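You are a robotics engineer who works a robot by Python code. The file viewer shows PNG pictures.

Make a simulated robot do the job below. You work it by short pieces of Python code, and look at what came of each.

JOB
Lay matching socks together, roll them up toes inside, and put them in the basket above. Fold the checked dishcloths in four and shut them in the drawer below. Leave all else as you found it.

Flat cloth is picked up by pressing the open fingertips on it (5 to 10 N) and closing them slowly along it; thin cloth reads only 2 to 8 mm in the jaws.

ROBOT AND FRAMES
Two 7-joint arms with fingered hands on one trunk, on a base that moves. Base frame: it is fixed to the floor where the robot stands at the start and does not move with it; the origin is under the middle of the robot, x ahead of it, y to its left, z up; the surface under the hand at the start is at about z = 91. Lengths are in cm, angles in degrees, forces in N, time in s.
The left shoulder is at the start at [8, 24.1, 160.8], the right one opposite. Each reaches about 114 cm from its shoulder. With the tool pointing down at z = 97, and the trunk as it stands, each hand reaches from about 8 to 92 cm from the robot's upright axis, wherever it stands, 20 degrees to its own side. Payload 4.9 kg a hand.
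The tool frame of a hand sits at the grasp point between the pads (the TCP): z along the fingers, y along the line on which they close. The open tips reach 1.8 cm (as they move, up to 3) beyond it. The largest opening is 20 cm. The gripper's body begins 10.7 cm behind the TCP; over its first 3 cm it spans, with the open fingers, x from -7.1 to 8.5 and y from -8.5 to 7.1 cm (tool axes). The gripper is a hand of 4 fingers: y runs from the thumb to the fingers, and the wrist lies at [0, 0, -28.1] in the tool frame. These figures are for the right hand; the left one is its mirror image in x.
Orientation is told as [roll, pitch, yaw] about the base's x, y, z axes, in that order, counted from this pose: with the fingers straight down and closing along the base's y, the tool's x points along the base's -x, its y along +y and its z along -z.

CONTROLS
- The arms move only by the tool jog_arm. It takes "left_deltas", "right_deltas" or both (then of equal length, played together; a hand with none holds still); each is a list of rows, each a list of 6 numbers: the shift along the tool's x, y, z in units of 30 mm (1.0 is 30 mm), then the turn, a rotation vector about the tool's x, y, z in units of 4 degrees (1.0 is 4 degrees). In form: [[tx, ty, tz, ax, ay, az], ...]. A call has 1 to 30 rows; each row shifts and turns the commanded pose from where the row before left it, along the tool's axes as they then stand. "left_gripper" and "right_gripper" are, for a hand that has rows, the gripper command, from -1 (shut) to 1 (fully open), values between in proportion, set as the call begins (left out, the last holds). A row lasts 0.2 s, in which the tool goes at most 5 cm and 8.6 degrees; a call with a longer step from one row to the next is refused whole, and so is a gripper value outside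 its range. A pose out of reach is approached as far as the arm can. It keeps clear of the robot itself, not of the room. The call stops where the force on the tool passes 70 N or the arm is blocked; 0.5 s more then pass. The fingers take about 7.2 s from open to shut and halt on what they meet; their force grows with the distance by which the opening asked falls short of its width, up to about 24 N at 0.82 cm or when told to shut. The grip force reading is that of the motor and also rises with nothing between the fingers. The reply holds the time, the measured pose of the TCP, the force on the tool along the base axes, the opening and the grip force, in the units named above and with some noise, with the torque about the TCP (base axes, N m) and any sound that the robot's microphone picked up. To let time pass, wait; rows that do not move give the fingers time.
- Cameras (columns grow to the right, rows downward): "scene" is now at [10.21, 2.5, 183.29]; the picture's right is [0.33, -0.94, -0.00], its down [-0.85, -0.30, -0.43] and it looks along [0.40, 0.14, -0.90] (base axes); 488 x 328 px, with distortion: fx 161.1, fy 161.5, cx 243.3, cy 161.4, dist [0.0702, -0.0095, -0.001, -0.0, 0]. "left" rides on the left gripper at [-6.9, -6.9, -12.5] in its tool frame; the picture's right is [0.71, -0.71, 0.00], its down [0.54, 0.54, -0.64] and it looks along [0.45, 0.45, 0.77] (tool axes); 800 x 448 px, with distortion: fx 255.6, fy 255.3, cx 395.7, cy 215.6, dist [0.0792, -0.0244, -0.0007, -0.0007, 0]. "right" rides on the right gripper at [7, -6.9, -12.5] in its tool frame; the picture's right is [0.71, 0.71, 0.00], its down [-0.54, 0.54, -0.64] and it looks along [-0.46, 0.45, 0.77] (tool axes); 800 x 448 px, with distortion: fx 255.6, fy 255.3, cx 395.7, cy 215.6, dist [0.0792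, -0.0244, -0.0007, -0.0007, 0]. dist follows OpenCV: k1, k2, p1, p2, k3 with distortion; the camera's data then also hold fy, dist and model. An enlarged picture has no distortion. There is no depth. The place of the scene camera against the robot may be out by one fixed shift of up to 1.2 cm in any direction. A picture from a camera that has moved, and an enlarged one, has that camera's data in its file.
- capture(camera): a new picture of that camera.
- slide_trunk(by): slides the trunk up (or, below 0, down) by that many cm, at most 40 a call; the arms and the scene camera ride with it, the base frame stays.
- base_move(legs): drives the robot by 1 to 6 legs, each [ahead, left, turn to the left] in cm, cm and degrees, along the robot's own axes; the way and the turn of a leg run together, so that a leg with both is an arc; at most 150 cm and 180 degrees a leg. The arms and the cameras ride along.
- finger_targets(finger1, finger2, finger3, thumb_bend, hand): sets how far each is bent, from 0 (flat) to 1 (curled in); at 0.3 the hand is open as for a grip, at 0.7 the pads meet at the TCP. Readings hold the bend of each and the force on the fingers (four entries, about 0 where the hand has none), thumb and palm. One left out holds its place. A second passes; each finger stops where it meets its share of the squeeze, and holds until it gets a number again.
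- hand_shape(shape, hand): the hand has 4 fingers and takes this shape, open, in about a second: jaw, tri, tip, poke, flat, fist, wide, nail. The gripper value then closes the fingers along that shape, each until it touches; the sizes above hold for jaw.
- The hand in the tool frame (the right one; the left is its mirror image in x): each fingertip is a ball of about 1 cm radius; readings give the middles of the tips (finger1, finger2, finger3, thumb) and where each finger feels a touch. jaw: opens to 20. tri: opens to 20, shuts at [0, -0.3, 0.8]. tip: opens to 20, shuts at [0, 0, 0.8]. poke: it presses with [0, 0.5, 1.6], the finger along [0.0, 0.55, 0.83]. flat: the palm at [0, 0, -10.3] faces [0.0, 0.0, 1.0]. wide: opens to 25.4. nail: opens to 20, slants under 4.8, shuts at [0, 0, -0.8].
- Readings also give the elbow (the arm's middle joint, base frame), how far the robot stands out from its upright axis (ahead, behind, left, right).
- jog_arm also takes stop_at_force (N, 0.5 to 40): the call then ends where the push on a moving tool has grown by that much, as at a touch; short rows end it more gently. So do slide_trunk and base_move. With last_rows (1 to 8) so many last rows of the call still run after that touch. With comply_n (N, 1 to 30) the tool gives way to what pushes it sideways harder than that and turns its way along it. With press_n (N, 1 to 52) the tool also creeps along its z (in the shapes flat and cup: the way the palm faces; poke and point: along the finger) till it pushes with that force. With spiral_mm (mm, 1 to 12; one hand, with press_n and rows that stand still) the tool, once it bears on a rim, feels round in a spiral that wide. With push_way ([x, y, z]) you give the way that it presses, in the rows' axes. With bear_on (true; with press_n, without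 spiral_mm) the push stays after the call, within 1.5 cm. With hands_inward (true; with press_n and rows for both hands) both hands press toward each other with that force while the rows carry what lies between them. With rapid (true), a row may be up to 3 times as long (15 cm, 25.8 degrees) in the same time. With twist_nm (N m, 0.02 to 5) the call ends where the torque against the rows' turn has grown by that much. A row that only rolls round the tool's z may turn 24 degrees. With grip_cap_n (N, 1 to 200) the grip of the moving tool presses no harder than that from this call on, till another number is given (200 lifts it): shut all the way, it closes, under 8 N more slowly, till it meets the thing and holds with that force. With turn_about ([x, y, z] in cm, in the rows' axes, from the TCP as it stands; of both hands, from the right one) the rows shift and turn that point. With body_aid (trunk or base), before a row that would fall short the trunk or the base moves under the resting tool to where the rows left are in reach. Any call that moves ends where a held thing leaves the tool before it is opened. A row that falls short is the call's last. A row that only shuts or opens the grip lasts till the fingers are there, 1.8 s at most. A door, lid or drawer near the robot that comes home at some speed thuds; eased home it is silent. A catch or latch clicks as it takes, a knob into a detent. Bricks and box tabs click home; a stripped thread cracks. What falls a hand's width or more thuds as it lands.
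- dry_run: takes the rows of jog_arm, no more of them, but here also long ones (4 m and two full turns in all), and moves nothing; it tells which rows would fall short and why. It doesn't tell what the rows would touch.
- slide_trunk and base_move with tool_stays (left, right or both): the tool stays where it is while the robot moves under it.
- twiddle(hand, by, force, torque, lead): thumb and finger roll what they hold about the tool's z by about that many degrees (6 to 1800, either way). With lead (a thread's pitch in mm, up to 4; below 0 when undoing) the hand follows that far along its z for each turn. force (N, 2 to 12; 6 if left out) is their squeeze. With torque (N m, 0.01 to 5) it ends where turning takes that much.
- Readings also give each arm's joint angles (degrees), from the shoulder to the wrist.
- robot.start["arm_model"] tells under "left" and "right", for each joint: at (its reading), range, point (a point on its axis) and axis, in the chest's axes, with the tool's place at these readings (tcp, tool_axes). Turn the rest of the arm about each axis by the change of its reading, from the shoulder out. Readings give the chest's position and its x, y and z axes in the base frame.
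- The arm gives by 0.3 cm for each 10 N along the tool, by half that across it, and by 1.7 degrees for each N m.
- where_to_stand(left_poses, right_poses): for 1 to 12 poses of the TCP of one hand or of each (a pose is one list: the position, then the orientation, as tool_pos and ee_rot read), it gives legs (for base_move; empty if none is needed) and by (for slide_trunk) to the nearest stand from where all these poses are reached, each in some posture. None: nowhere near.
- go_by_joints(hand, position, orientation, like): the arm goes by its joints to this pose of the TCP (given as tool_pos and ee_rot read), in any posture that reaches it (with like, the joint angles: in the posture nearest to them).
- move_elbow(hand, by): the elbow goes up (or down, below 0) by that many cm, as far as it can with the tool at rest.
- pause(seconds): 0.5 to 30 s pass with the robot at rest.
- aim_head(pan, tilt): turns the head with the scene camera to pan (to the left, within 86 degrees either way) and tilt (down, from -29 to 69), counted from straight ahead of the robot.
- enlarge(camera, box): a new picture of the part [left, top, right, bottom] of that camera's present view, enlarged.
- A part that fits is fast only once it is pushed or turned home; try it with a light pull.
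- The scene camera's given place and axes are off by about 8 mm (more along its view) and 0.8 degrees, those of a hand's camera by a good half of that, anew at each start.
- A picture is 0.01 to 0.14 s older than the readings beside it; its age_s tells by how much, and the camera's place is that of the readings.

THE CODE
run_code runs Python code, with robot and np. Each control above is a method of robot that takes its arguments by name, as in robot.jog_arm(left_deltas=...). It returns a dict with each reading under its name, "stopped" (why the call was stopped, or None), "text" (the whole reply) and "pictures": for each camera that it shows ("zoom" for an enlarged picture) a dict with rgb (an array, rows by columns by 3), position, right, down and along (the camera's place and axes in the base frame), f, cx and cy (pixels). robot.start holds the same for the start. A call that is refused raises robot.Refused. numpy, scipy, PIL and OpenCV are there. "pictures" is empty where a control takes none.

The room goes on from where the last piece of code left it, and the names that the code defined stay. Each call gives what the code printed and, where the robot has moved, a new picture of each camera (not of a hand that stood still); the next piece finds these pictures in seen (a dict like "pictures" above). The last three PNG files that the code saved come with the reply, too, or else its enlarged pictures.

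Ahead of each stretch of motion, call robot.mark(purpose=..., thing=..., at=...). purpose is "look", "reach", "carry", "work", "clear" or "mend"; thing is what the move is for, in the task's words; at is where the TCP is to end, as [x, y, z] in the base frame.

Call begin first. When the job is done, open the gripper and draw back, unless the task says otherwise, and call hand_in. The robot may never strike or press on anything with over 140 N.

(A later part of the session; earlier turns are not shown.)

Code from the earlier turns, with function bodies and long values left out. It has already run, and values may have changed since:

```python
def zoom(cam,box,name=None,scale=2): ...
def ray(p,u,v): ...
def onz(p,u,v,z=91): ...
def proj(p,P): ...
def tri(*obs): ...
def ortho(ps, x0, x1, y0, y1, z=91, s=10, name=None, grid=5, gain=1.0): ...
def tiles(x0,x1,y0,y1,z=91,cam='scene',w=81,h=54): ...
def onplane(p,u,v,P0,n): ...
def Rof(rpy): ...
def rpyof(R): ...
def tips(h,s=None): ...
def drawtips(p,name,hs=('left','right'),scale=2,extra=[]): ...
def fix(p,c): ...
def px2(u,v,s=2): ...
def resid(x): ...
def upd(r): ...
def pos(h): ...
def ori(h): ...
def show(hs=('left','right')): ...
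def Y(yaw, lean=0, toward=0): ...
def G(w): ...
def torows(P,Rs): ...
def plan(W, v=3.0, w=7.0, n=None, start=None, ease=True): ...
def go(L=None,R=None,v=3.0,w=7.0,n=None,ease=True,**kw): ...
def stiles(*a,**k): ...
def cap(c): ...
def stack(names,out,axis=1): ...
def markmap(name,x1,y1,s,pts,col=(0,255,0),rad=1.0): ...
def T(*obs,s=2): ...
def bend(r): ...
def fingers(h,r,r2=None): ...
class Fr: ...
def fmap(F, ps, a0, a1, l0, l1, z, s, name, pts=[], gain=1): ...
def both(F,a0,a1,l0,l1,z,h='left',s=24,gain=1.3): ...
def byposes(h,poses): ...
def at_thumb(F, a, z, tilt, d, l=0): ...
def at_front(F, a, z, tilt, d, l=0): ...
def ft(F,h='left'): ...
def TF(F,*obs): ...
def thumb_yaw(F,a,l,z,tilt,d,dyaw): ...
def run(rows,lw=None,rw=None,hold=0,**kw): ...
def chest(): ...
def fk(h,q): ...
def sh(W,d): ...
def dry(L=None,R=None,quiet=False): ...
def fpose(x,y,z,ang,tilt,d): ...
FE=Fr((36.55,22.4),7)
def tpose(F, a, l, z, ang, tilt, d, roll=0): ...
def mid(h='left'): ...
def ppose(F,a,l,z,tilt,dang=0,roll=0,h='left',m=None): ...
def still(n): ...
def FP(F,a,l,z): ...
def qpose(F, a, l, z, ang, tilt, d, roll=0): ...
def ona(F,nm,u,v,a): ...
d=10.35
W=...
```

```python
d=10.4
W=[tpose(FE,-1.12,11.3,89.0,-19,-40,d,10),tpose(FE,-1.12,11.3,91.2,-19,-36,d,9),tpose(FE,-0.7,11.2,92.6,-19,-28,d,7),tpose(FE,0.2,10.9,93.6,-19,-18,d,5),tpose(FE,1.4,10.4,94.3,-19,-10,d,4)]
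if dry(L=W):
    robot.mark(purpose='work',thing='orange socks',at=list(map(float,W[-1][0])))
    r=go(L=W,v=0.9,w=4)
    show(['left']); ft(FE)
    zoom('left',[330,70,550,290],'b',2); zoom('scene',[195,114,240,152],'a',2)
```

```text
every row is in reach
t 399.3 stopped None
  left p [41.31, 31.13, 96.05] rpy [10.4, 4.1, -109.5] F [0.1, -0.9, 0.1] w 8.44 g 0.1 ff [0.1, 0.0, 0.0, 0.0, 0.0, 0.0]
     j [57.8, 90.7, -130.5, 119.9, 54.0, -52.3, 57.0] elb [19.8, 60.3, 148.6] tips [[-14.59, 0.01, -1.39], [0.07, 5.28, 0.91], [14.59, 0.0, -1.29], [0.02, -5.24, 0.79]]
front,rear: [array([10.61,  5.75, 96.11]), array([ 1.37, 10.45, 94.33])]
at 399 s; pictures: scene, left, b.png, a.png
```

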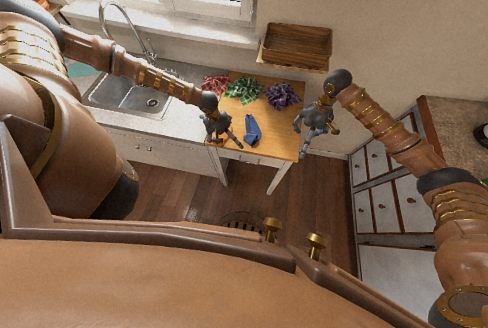

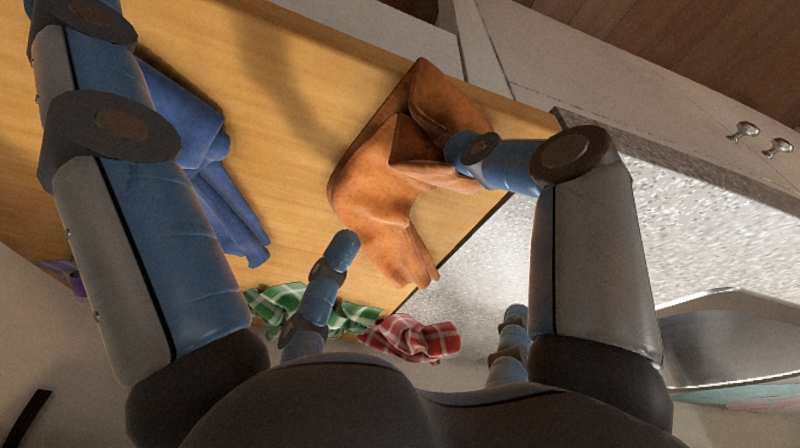

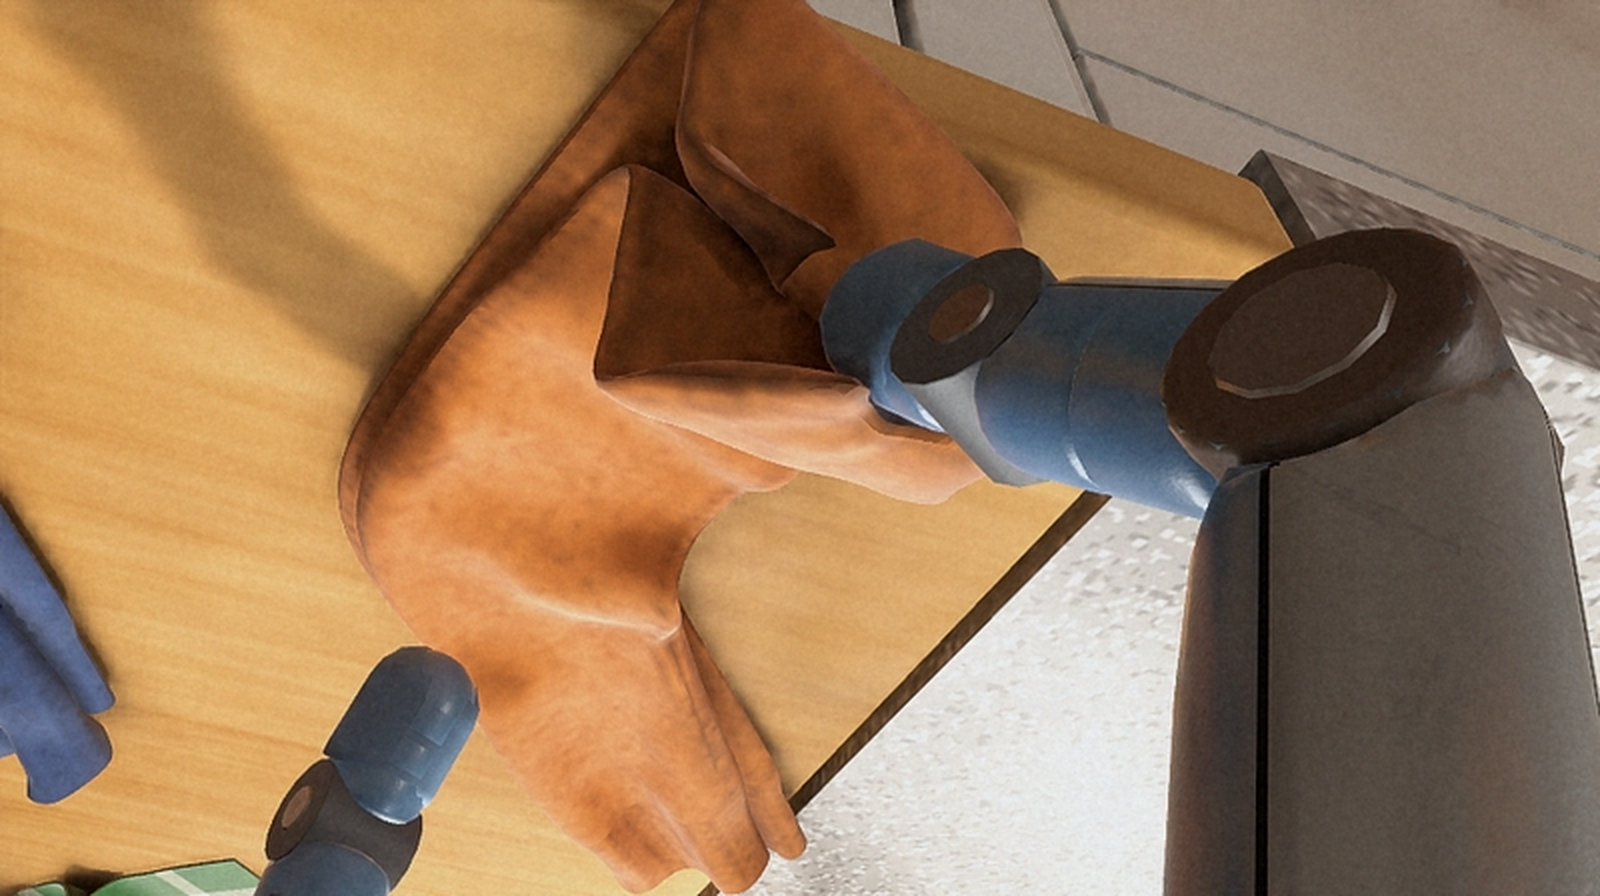

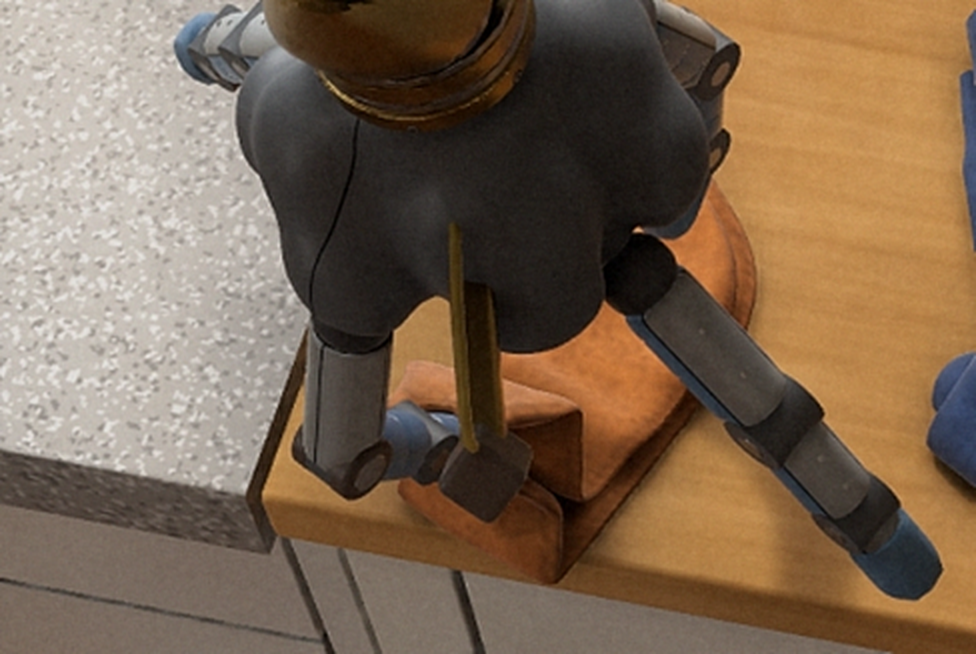

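```python
d=10.45
W=[tpose(FE,2.4,10.0,96.0,-19,-2,d,3),tpose(FE,5.0,8.8,96.0,-19,3,d,2),tpose(FE,6.6,8.1,94.6,-19,3,d,2),tpose(FE,6.0,8.4,96.8,-19,10,d,2),qpose(FE,11.2,6.7,94.3,-19,19,d,2),qpose(FE,10.9,6.8,92.35,-19,22,d,2)]
W2=[qpose(FE,6,9.0,92.35,-19,18,d,2),qpose(FE,1.6,11.0,92.35,-19,10,d,3)]
if dry(L=W+W2):
    robot.mark(purpose='mend',thing='orange socks',at=list(map(float,W2[-1][0])))
    r=go(L=W,v=1.2,w=5); show(['left']); ft(FE)
    zoom('scene',[195,114,240,152],'c',2)
    r=go(L=W2,v=1.1,w=5); show(['left']); ft(FE)
    zoom('left',[290,70,530,290],'b',2); zoom('scene',[190,120,235,165],'a',2)
```

```text
every row is in reach
t 403.0 stopped None
  left p [42.26, 31.77, 95.1] rpy [-21.8, 1.9, -108.8] F [-0.2, -1.0, 4.7] w 8.42 g 0.1 ff [0.0, 0.1, 0.0, 0.0, 0.1, 0.0]
     j [41.3, 88.9, -128.6, 93.4, 97.2, -70.8, 30.0] elb [29.0, 51.1, 147.4] tips [[-14.59, 0.01, -1.39], [-0.04, 5.15, 0.74], [14.59, 0.0, -1.29], [0.02, -5.24, 0.79]]
front,rear: [array([10.89,  6.68, 92.5 ]), array([ 2.16, 10.83, 96.31])]
t 406.1 stopped None
  left p [32.08, 35.1, 94.2] rpy [-10.2, 3.0, -108.9] F [1.3, -1.5, 5.4] w 8.4 g 0.0 ff [0.0, 0.1, 0.0, 0.0, 0.0, 0.0]
     j [59.4, 88.1, -130.5, 117.4, 72.5, -65.1, 44.4] elb [18.7, 60.9, 146.6] tips [[-14.59, 0.01, -1.39], [-0.04, 5.15, 0.74], [14.59, 0.0, -1.29], [0.02, -5.24, 0.79]]
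front,rear: [array([ 1.57, 11.03, 92.56]), array([-7.65, 15.47, 94.35])]
at 407 s; pictures: scene, left, c.png, b.png, a.png
```

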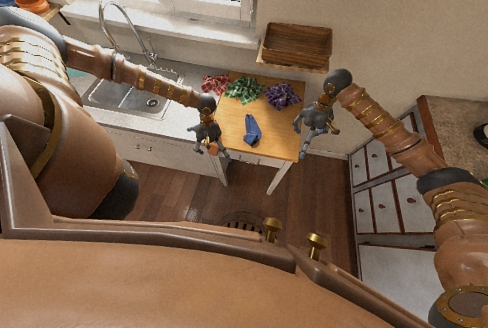

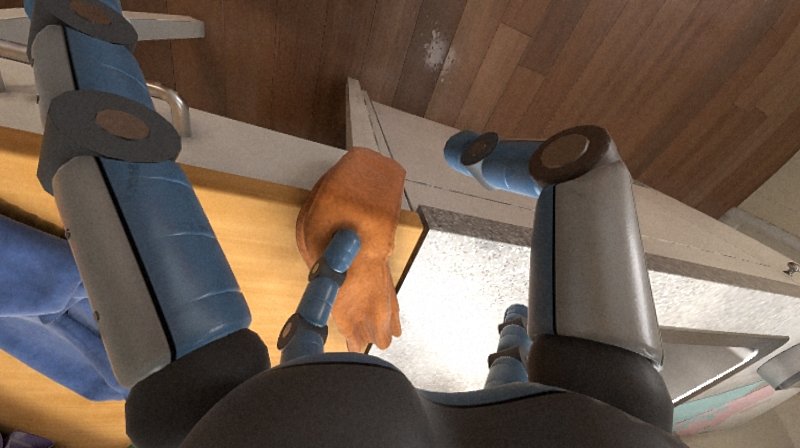

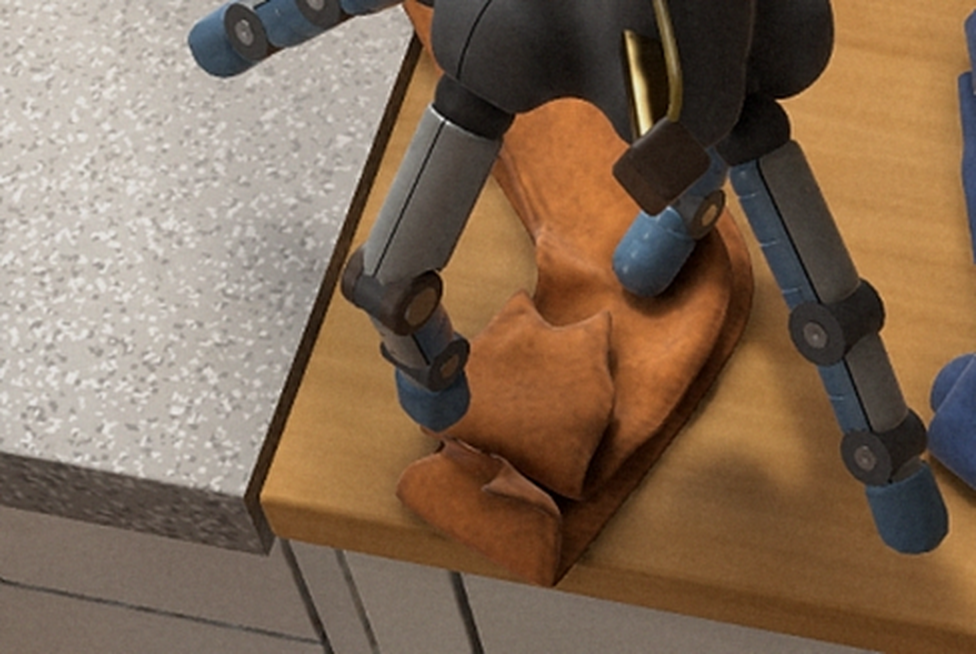

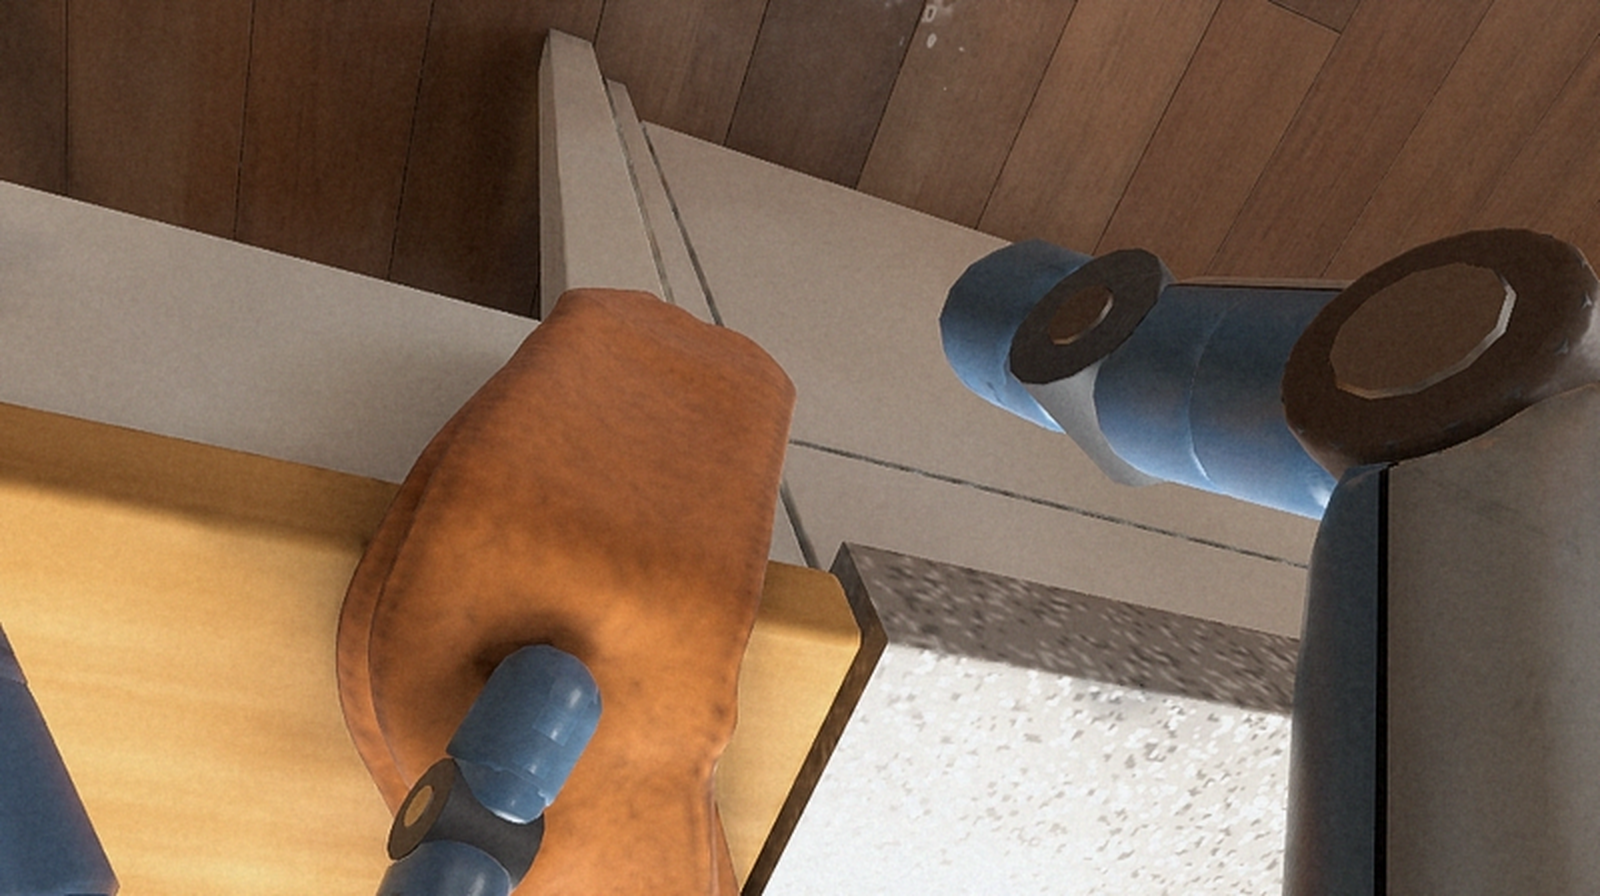

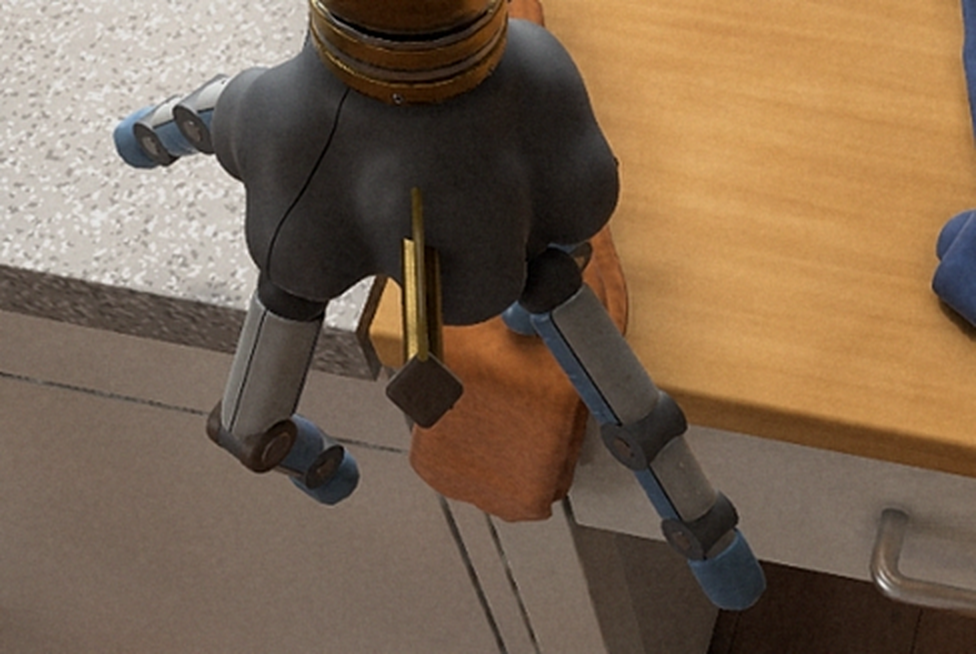

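```python
d=10.4
W2=[qpose(FE,6,9.4,92.35,-19,10,d,2),qpose(FE,10.4,7.6,92.35,-19,9,d,2)]
robot.mark(purpose='mend',thing='orange socks',at=list(map(float,W2[-1][0])))
r=go(L=W2,v=1.1,w=5); show(['left']); ft(FE)
zoom('left',[330,50,530,240],'b',2); zoom('scene',[198,130,230,158],'a',2); both(FE,-6,24,0,22,91.8,s=22)
```

```text
t 409.8 stopped None
  left p [41.02, 32.8, 94.01] rpy [-8.8, 2.1, -109.1] F [-2.7, 0.0, 8.7] w 8.34 g 0.0 ff [0.0, 0.0, 0.0, 0.1, 0.1, 0.1]
     j [52.9, 85.6, -125.2, 105.2, 78.6, -65.8, 37.3] elb [22.8, 57.5, 145.0] tips [[-14.59, 0.01, -1.39], [-0.04, 5.15, 0.74], [14.59, 0.0, -1.29], [0.02, -5.24, 0.79]]
front,rear: [array([10.18,  7.6 , 92.49]), array([ 0.95, 12.13, 94.03])]
at 410 s; pictures: scene, left, b.png, a.png, o.png
```

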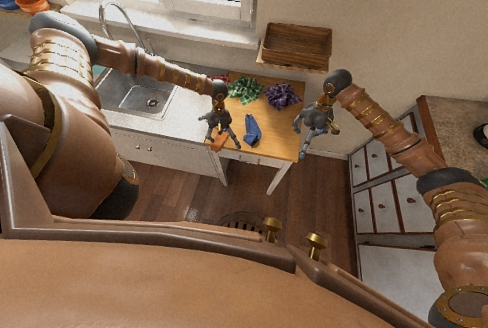

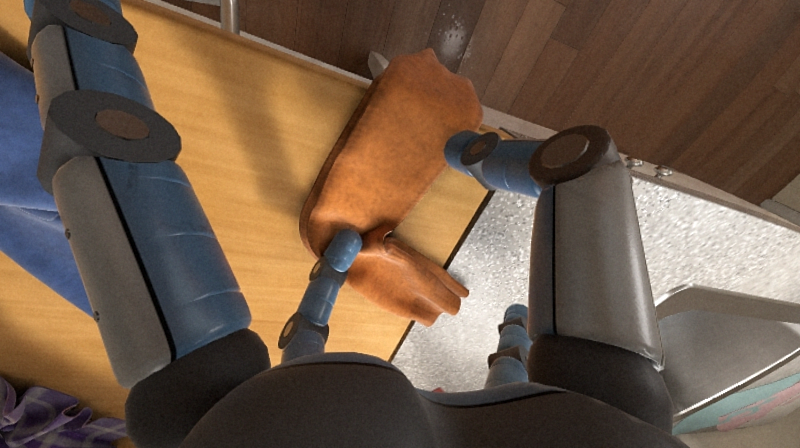

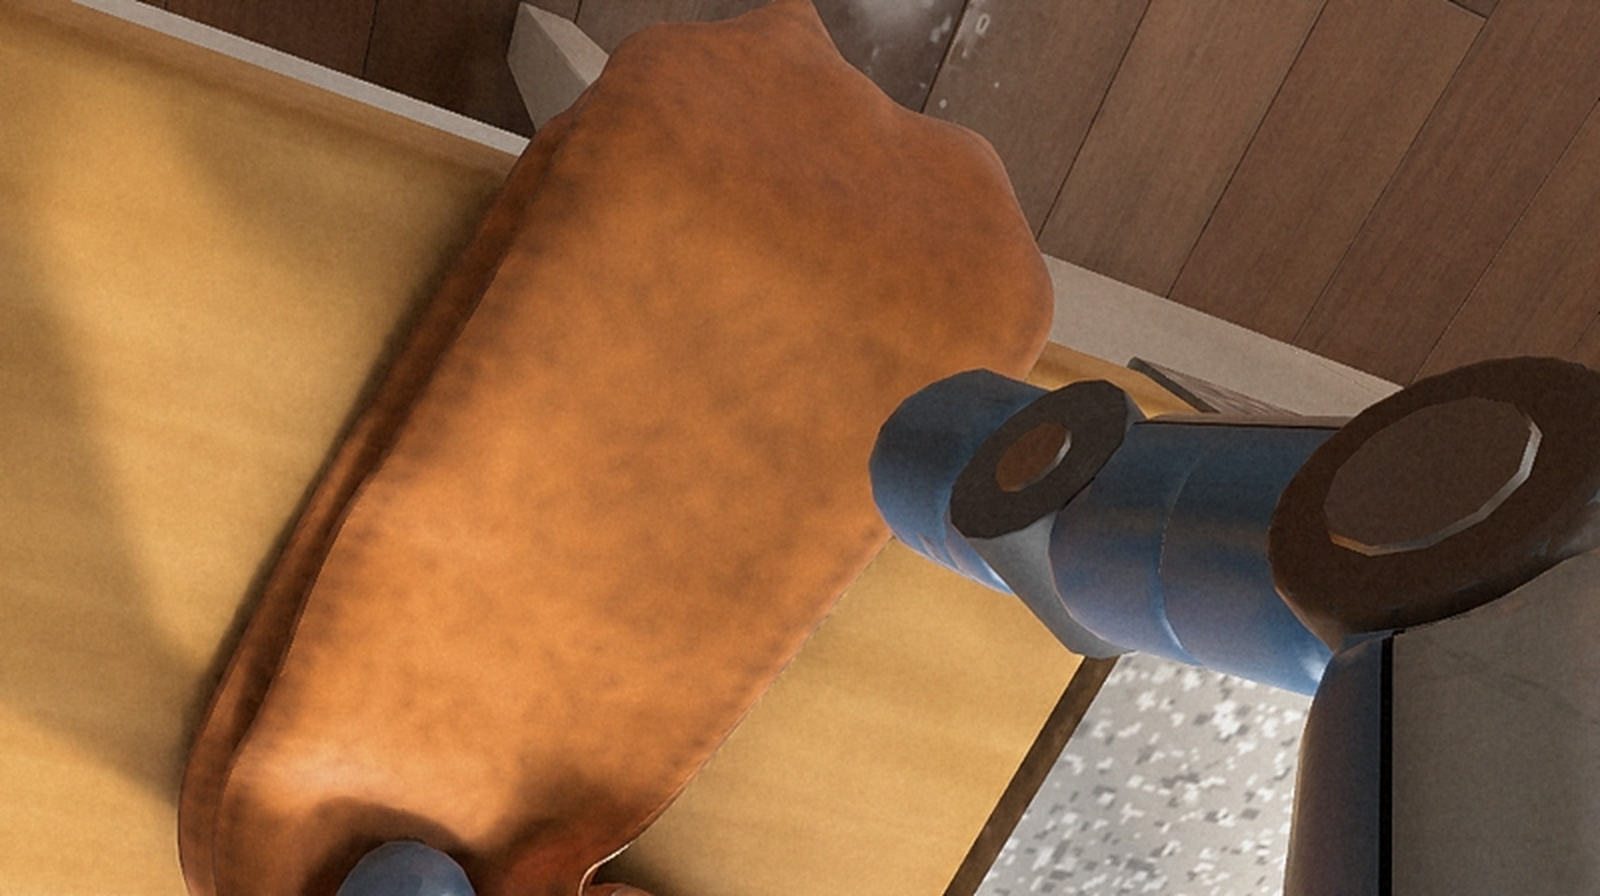

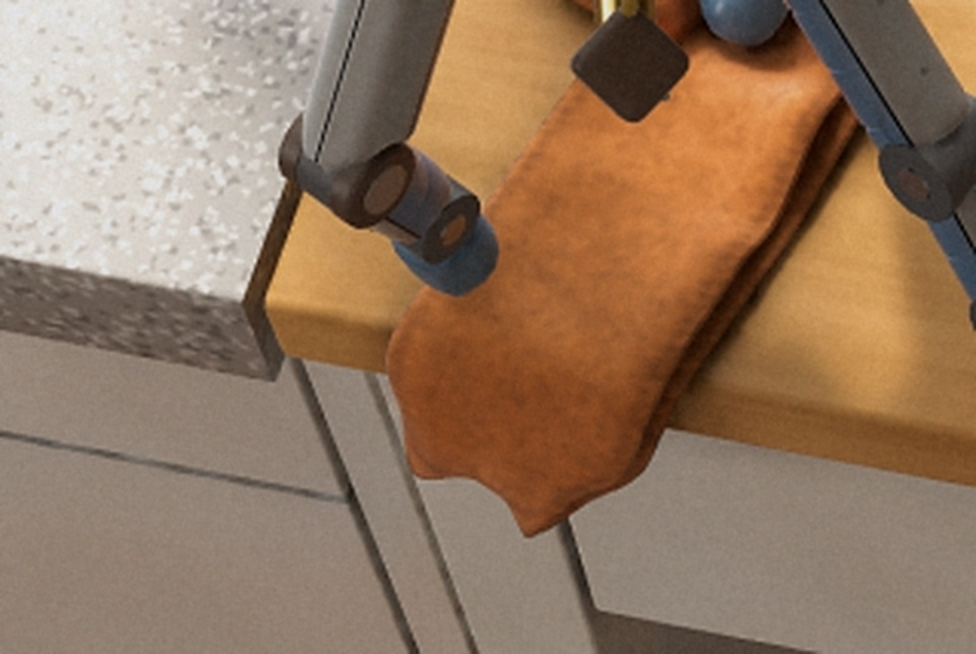

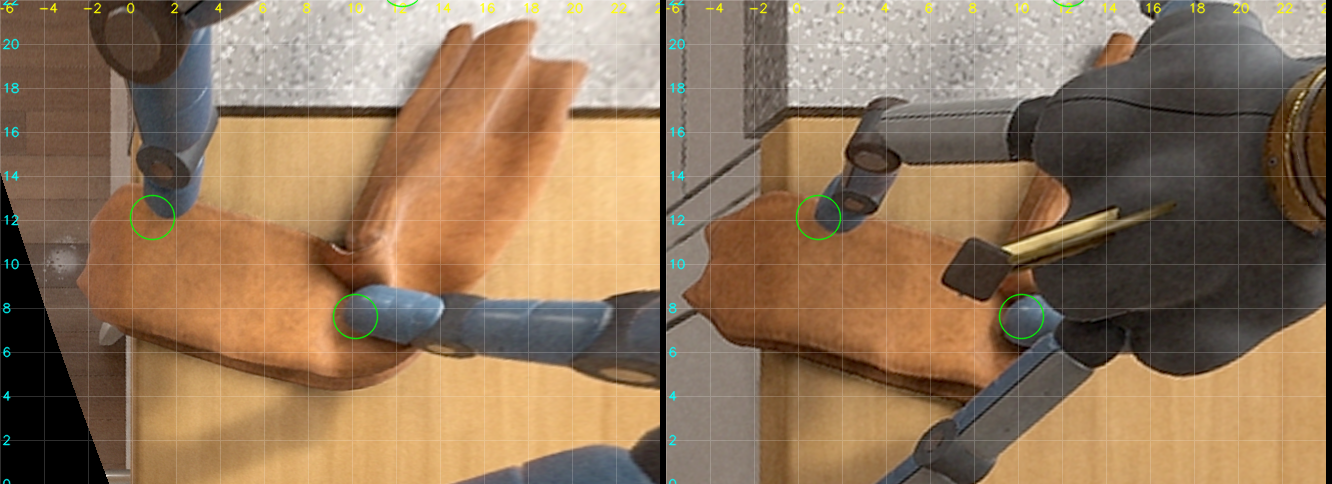

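```python
d=10.4
W=[qpose(FE,11.5,7.2,92.4,-19,9,d,2)]
robot.mark(purpose='mend',thing='orange socks',at=list(map(float,W[-1][0])))
r=go(L=W,n=3)
W=[qpose(FE,10.6,7.4,95.5,-17,2,d,4),tpose(FE,-5.0,12.5,92.6,-16,-22,d,8),tpose(FE,-5.6,12.2,87.8,-17,-38,d,10),tpose(FE,-3.8,11.4,86.5,-17,-41,d,10)]
if dry(L=W+[tpose(FE,-1.1,10.5,86.5,-17,-42,d,10)]):
    robot.mark(purpose='reach',thing='orange socks',at=list(map(float,W[-1][0])))
    r=go(L=W,v=1.8,w=5.5)
    show(['left']); ft(FE)
    zoom('left',[290,130,490,290],'b',2); zoom('scene',[190,117,235,155],'a',2)
```

```text
every row is in reach
t 414.2 stopped None
  left p [34.37, 31.63, 90.3] rpy [40.3, 10.0, -107.1] F [0.1, -2.3, -0.7] w 8.53 g 0.0 ff [0.1, 0.1, 0.1, 0.0, 0.0, 0.1]
     j [87.8, 69.2, -146.5, 126.8, -11.8, -50.9, 68.0] elb [-2.8, 64.6, 131.7] tips [[-14.59, 0.01, -1.39], [0.0, 5.32, 0.81], [14.59, 0.0, -1.29], [0.02, -5.24, 0.79]]
front,rear: [array([ 2.94,  7.11, 93.08]), array([-3.93, 11.5 , 86.37])]
at 414 s; pictures: scene, left, b.png, a.png
```

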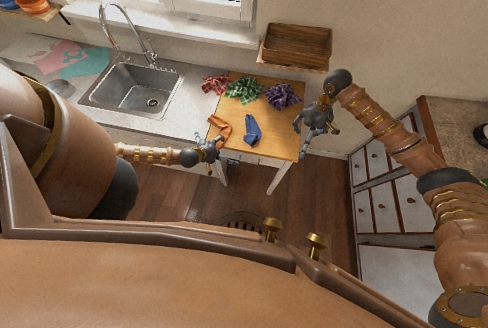

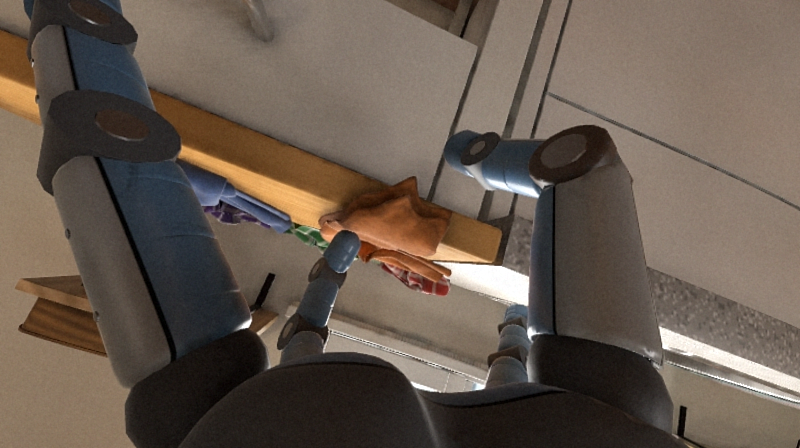

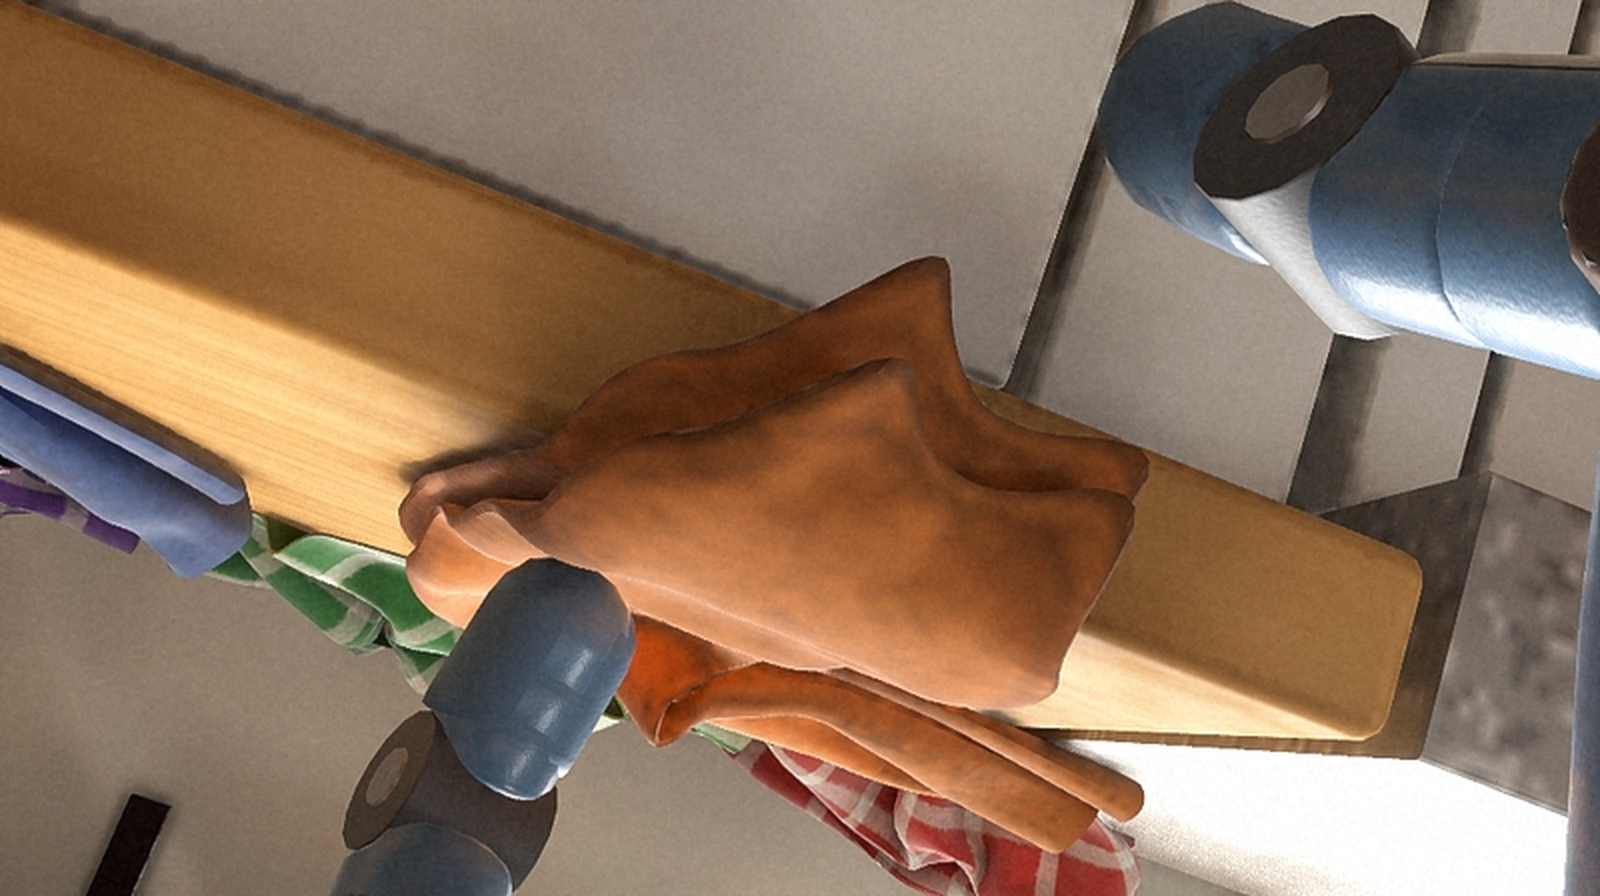

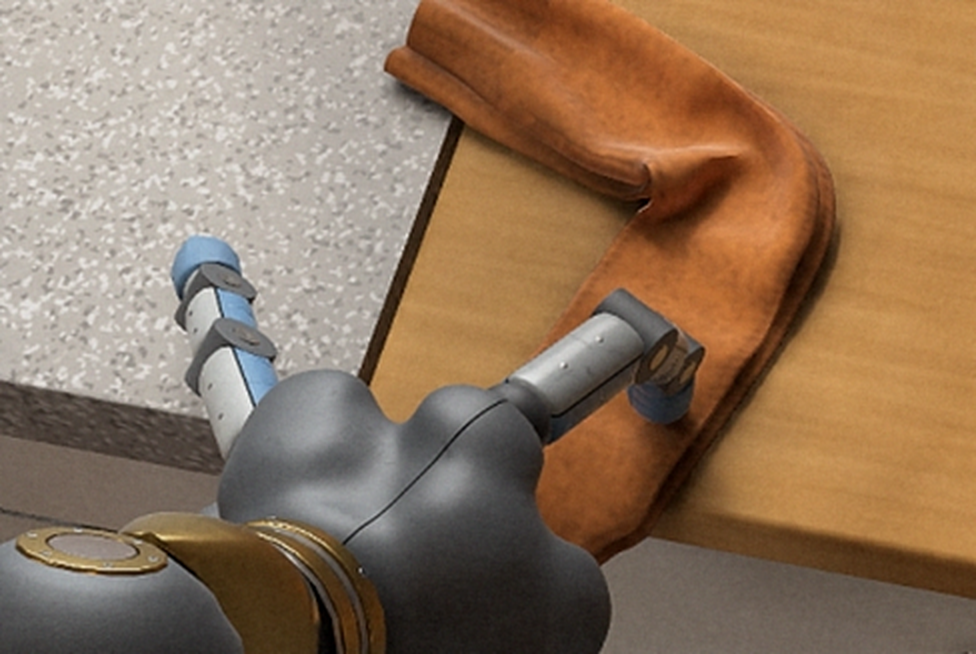

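```python
for a in (-2,): print('L right',ona(FE,'b',935,260,a),'notch',ona(FE,'b',985,405,a),'L left',ona(FE,'b',1145,460,a))
d=10.55
W=[tpose(FE,-1.1,10.3,87.0,-19,-40,d,10),tpose(FE,-1.12,10.3,89.5,-19,-38,d,10),tpose(FE,-1.15,10.3,91.9,-18,-33,d,8),tpose(FE,-0.5,10.2,93.8,-16,-24,d,6),tpose(FE,0.9,9.9,95.0,-14,-14,d,4),tpose(FE,2.7,9.5,95.5,-12,-7,d,3)]
if dry(L=W):
    robot.mark(purpose='work',thing='orange socks',at=list(map(float,W[-1][0])))
    r=go(L=W,v=1.0,w=4)
    show(['left']); ft(FE)
    zoom('left',[330,70,550,290],'b',2); zoom('scene',[195,114,240,152],'a',2)
```

```text
L right [-2.    9.81 88.3 ] notch [-2.   10.83 89.6 ] L left [-2.   12.68 89.52]
every row is in reach
t 418.3 stopped None
  left p [43.17, 31.08, 96.97] rpy [7.1, 2.9, -102.0] F [-0.4, -0.9, 0.7] w 8.53 g 0.1 ff [0.0, 0.1, 0.0, 0.1, 0.0, 0.0]
     j [57.7, 88.2, -125.1, 115.9, 62.2, -57.9, 56.4] elb [20.0, 60.0, 147.0] tips [[-14.59, 0.01, -1.39], [0.0, 5.32, 0.81], [14.59, 0.0, -1.29], [0.02, -5.24, 0.79]]
front,rear: [array([12.72,  6.06, 96.82]), array([ 2.83,  9.56, 95.54])]
at 418 s; pictures: scene, left, b.png, a.png
```

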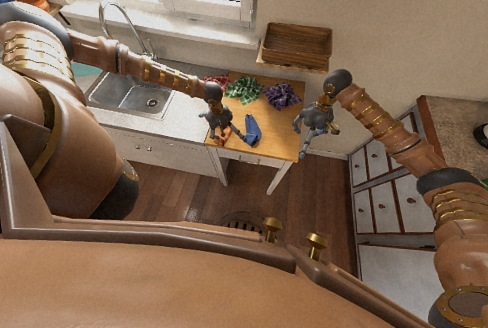

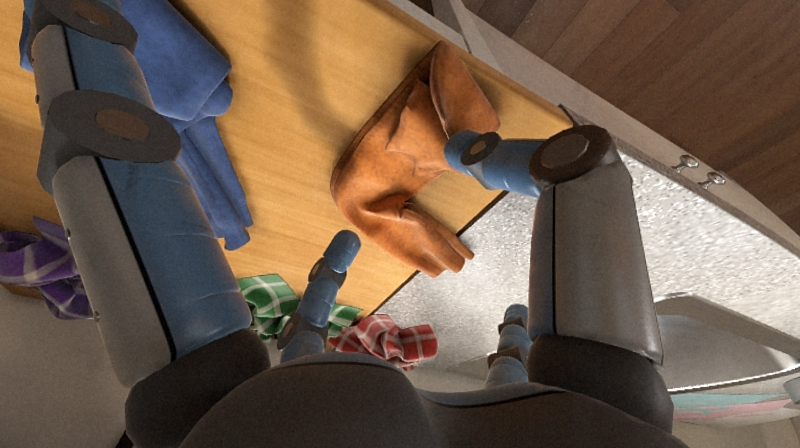

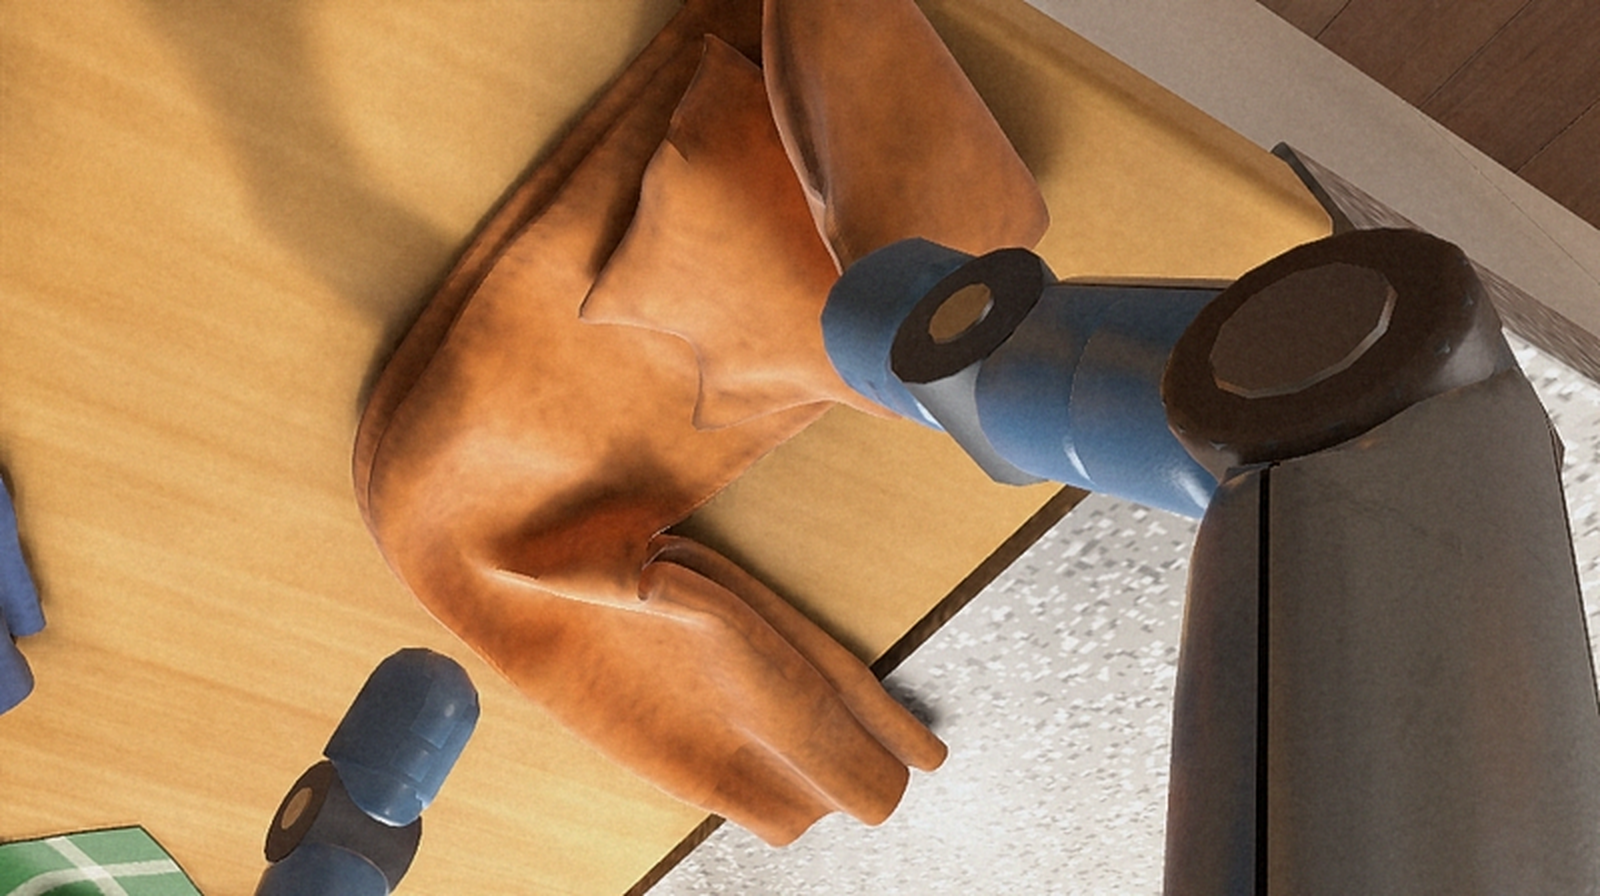

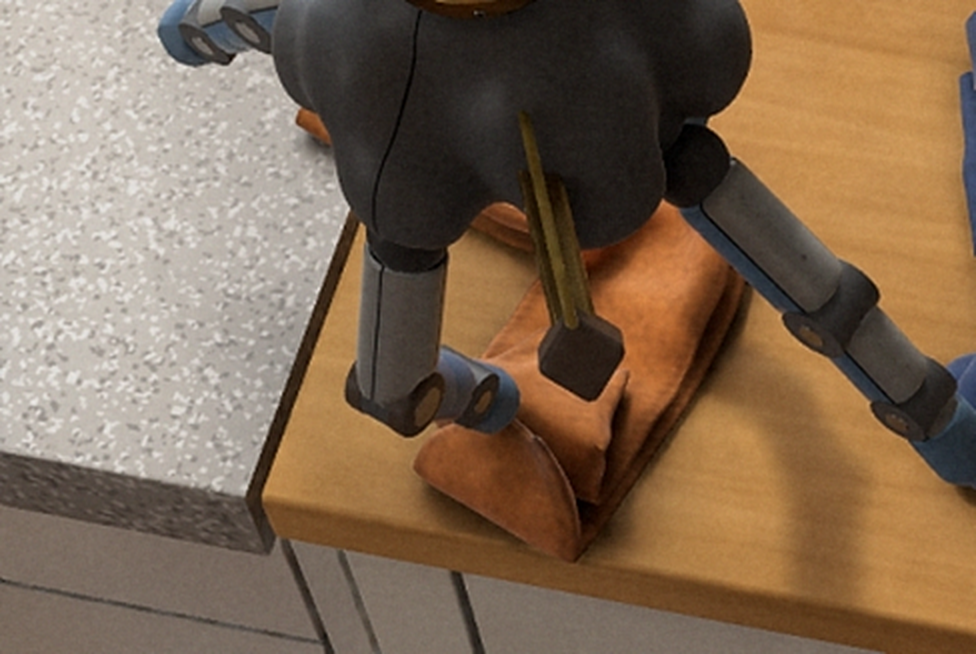

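```python
zoom('left',[380,30,520,190],'b',2); zoom('scene',[207,132,229,150],'a',2)
```

```text
at 418 s; pictures: b.png, a.png
```

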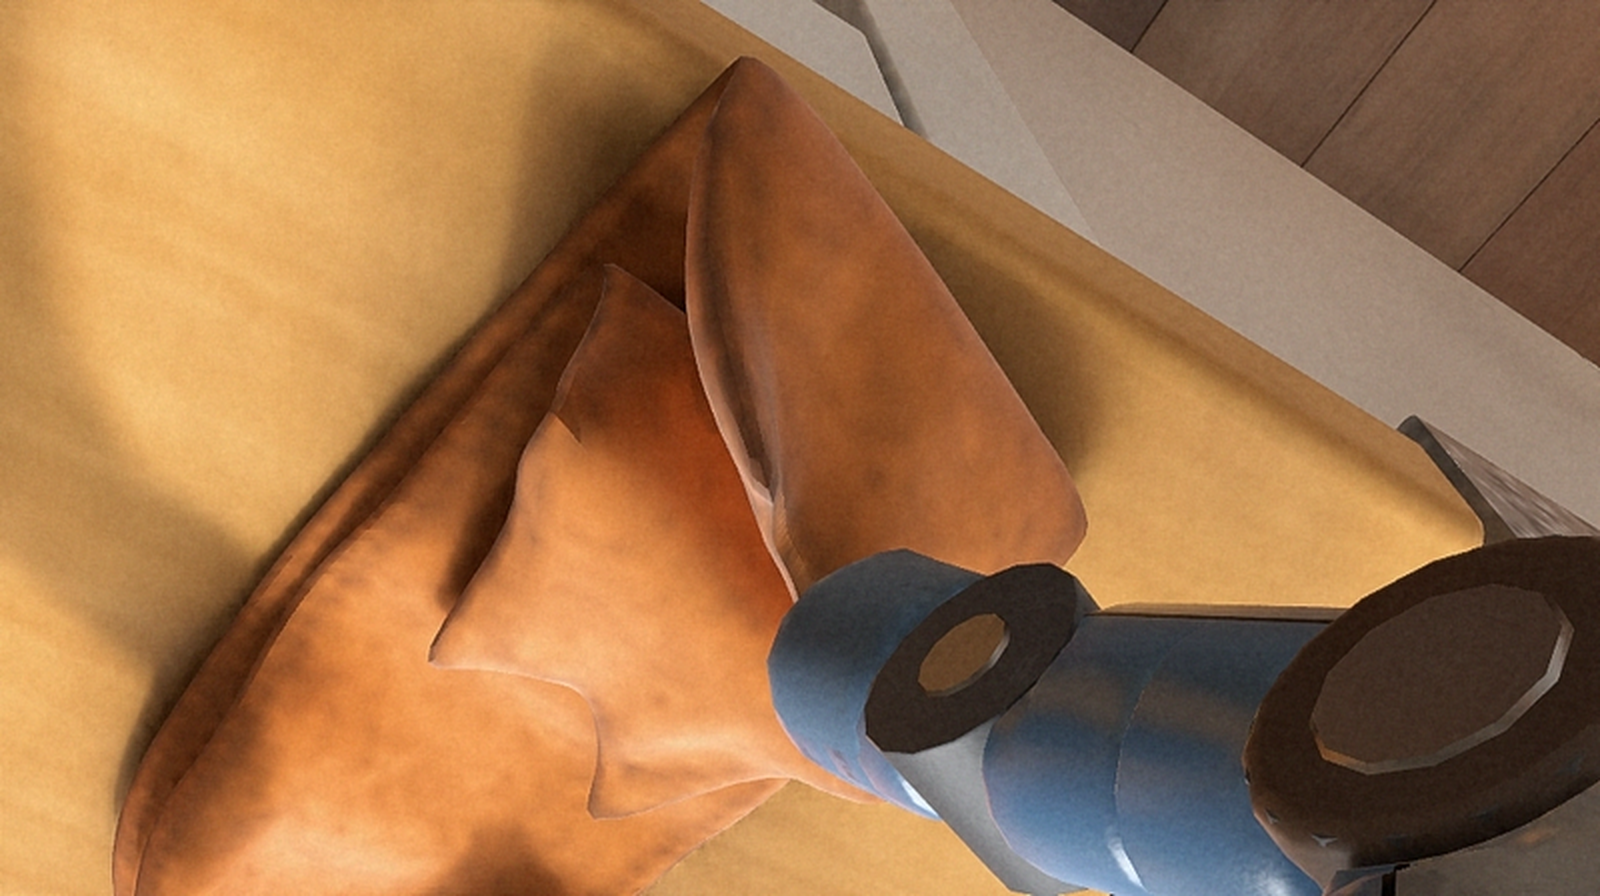

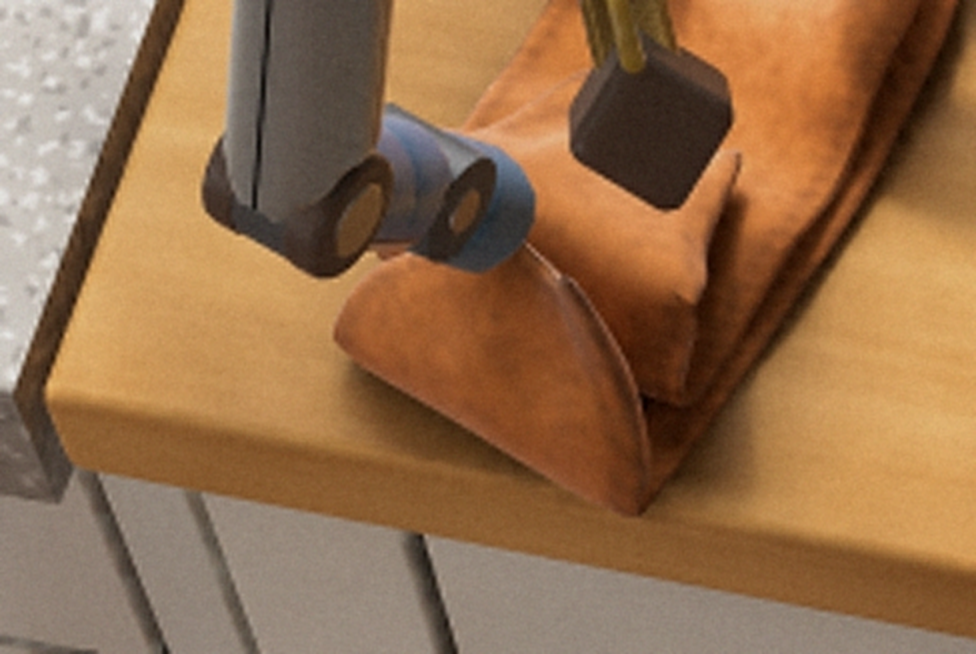

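```python
print('L horn',TF(FE,('b',772,500),('a',566,280)))
print('L fold R',TF(FE,('b',745,60),('a',637,513)))
print('L fold L',TF(FE,('b',1085,520),('a',335,335)))
print('U fold R',TF(FE,('b',608,266),('a',686,403)))
print('U horn R',TF(FE,('b',430,658),('a',738,153)))
```

```text
L horn (array([ 2.44,  7.96, 94.3 ]), [0.37, 0.37])
L fold R (array([ 0.48,  6.7 , 89.67]), [0.28, 0.28])
L fold L (array([ 1.91, 12.15, 91.96]), [0.29, 0.29])
U fold R (array([ 3.15,  6.55, 89.04]), [0.25, 0.25])
U horn R (array([11.31,  7.81, 84.99]), [0.2, 0.2])
at 418 s; pictures: none, as the robot has not moved
```

```python
d=10.55
W=[tpose(FE,3.4,9.3,94.6,-12,-9,d,3),tpose(FE,3.9,9.2,93.6,-12,-13,d,3),tpose(FE,4.1,9.1,92.7,-12,-16,d,3)]
robot.mark(purpose='work',thing='orange socks',at=list(map(float,W[-1][0])))
r=go(L=W,v=0.8,w=4)
show(['left']); ft(FE)
zoom('left',[330,50,550,270],'b',2); zoom('scene',[195,114,240,152],'a',2); both(FE,-6,24,0,22,92,s=22)
```

```text
t 419.5 stopped None
  left p [44.11, 30.73, 94.97] rpy [15.5, 2.9, -102.2] F [-0.1, 0.1, 2.6] w 8.53 g 0.1 ff [0.0, 0.1, 0.1, 0.0, 0.0, 0.0]
     j [61.2, 84.0, -126.9, 117.5, 47.7, -55.1, 61.5] elb [17.5, 61.2, 143.6] tips [[-14.59, 0.01, -1.39], [0.0, 5.32, 0.81], [14.59, 0.0, -1.29], [0.02, -5.24, 0.79]]
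front,rear: [array([13.55,  5.56, 95.61]), array([ 3.99,  9.06, 92.81])]
at 420 s; pictures: scene, left, b.png, a.png, o.png
```

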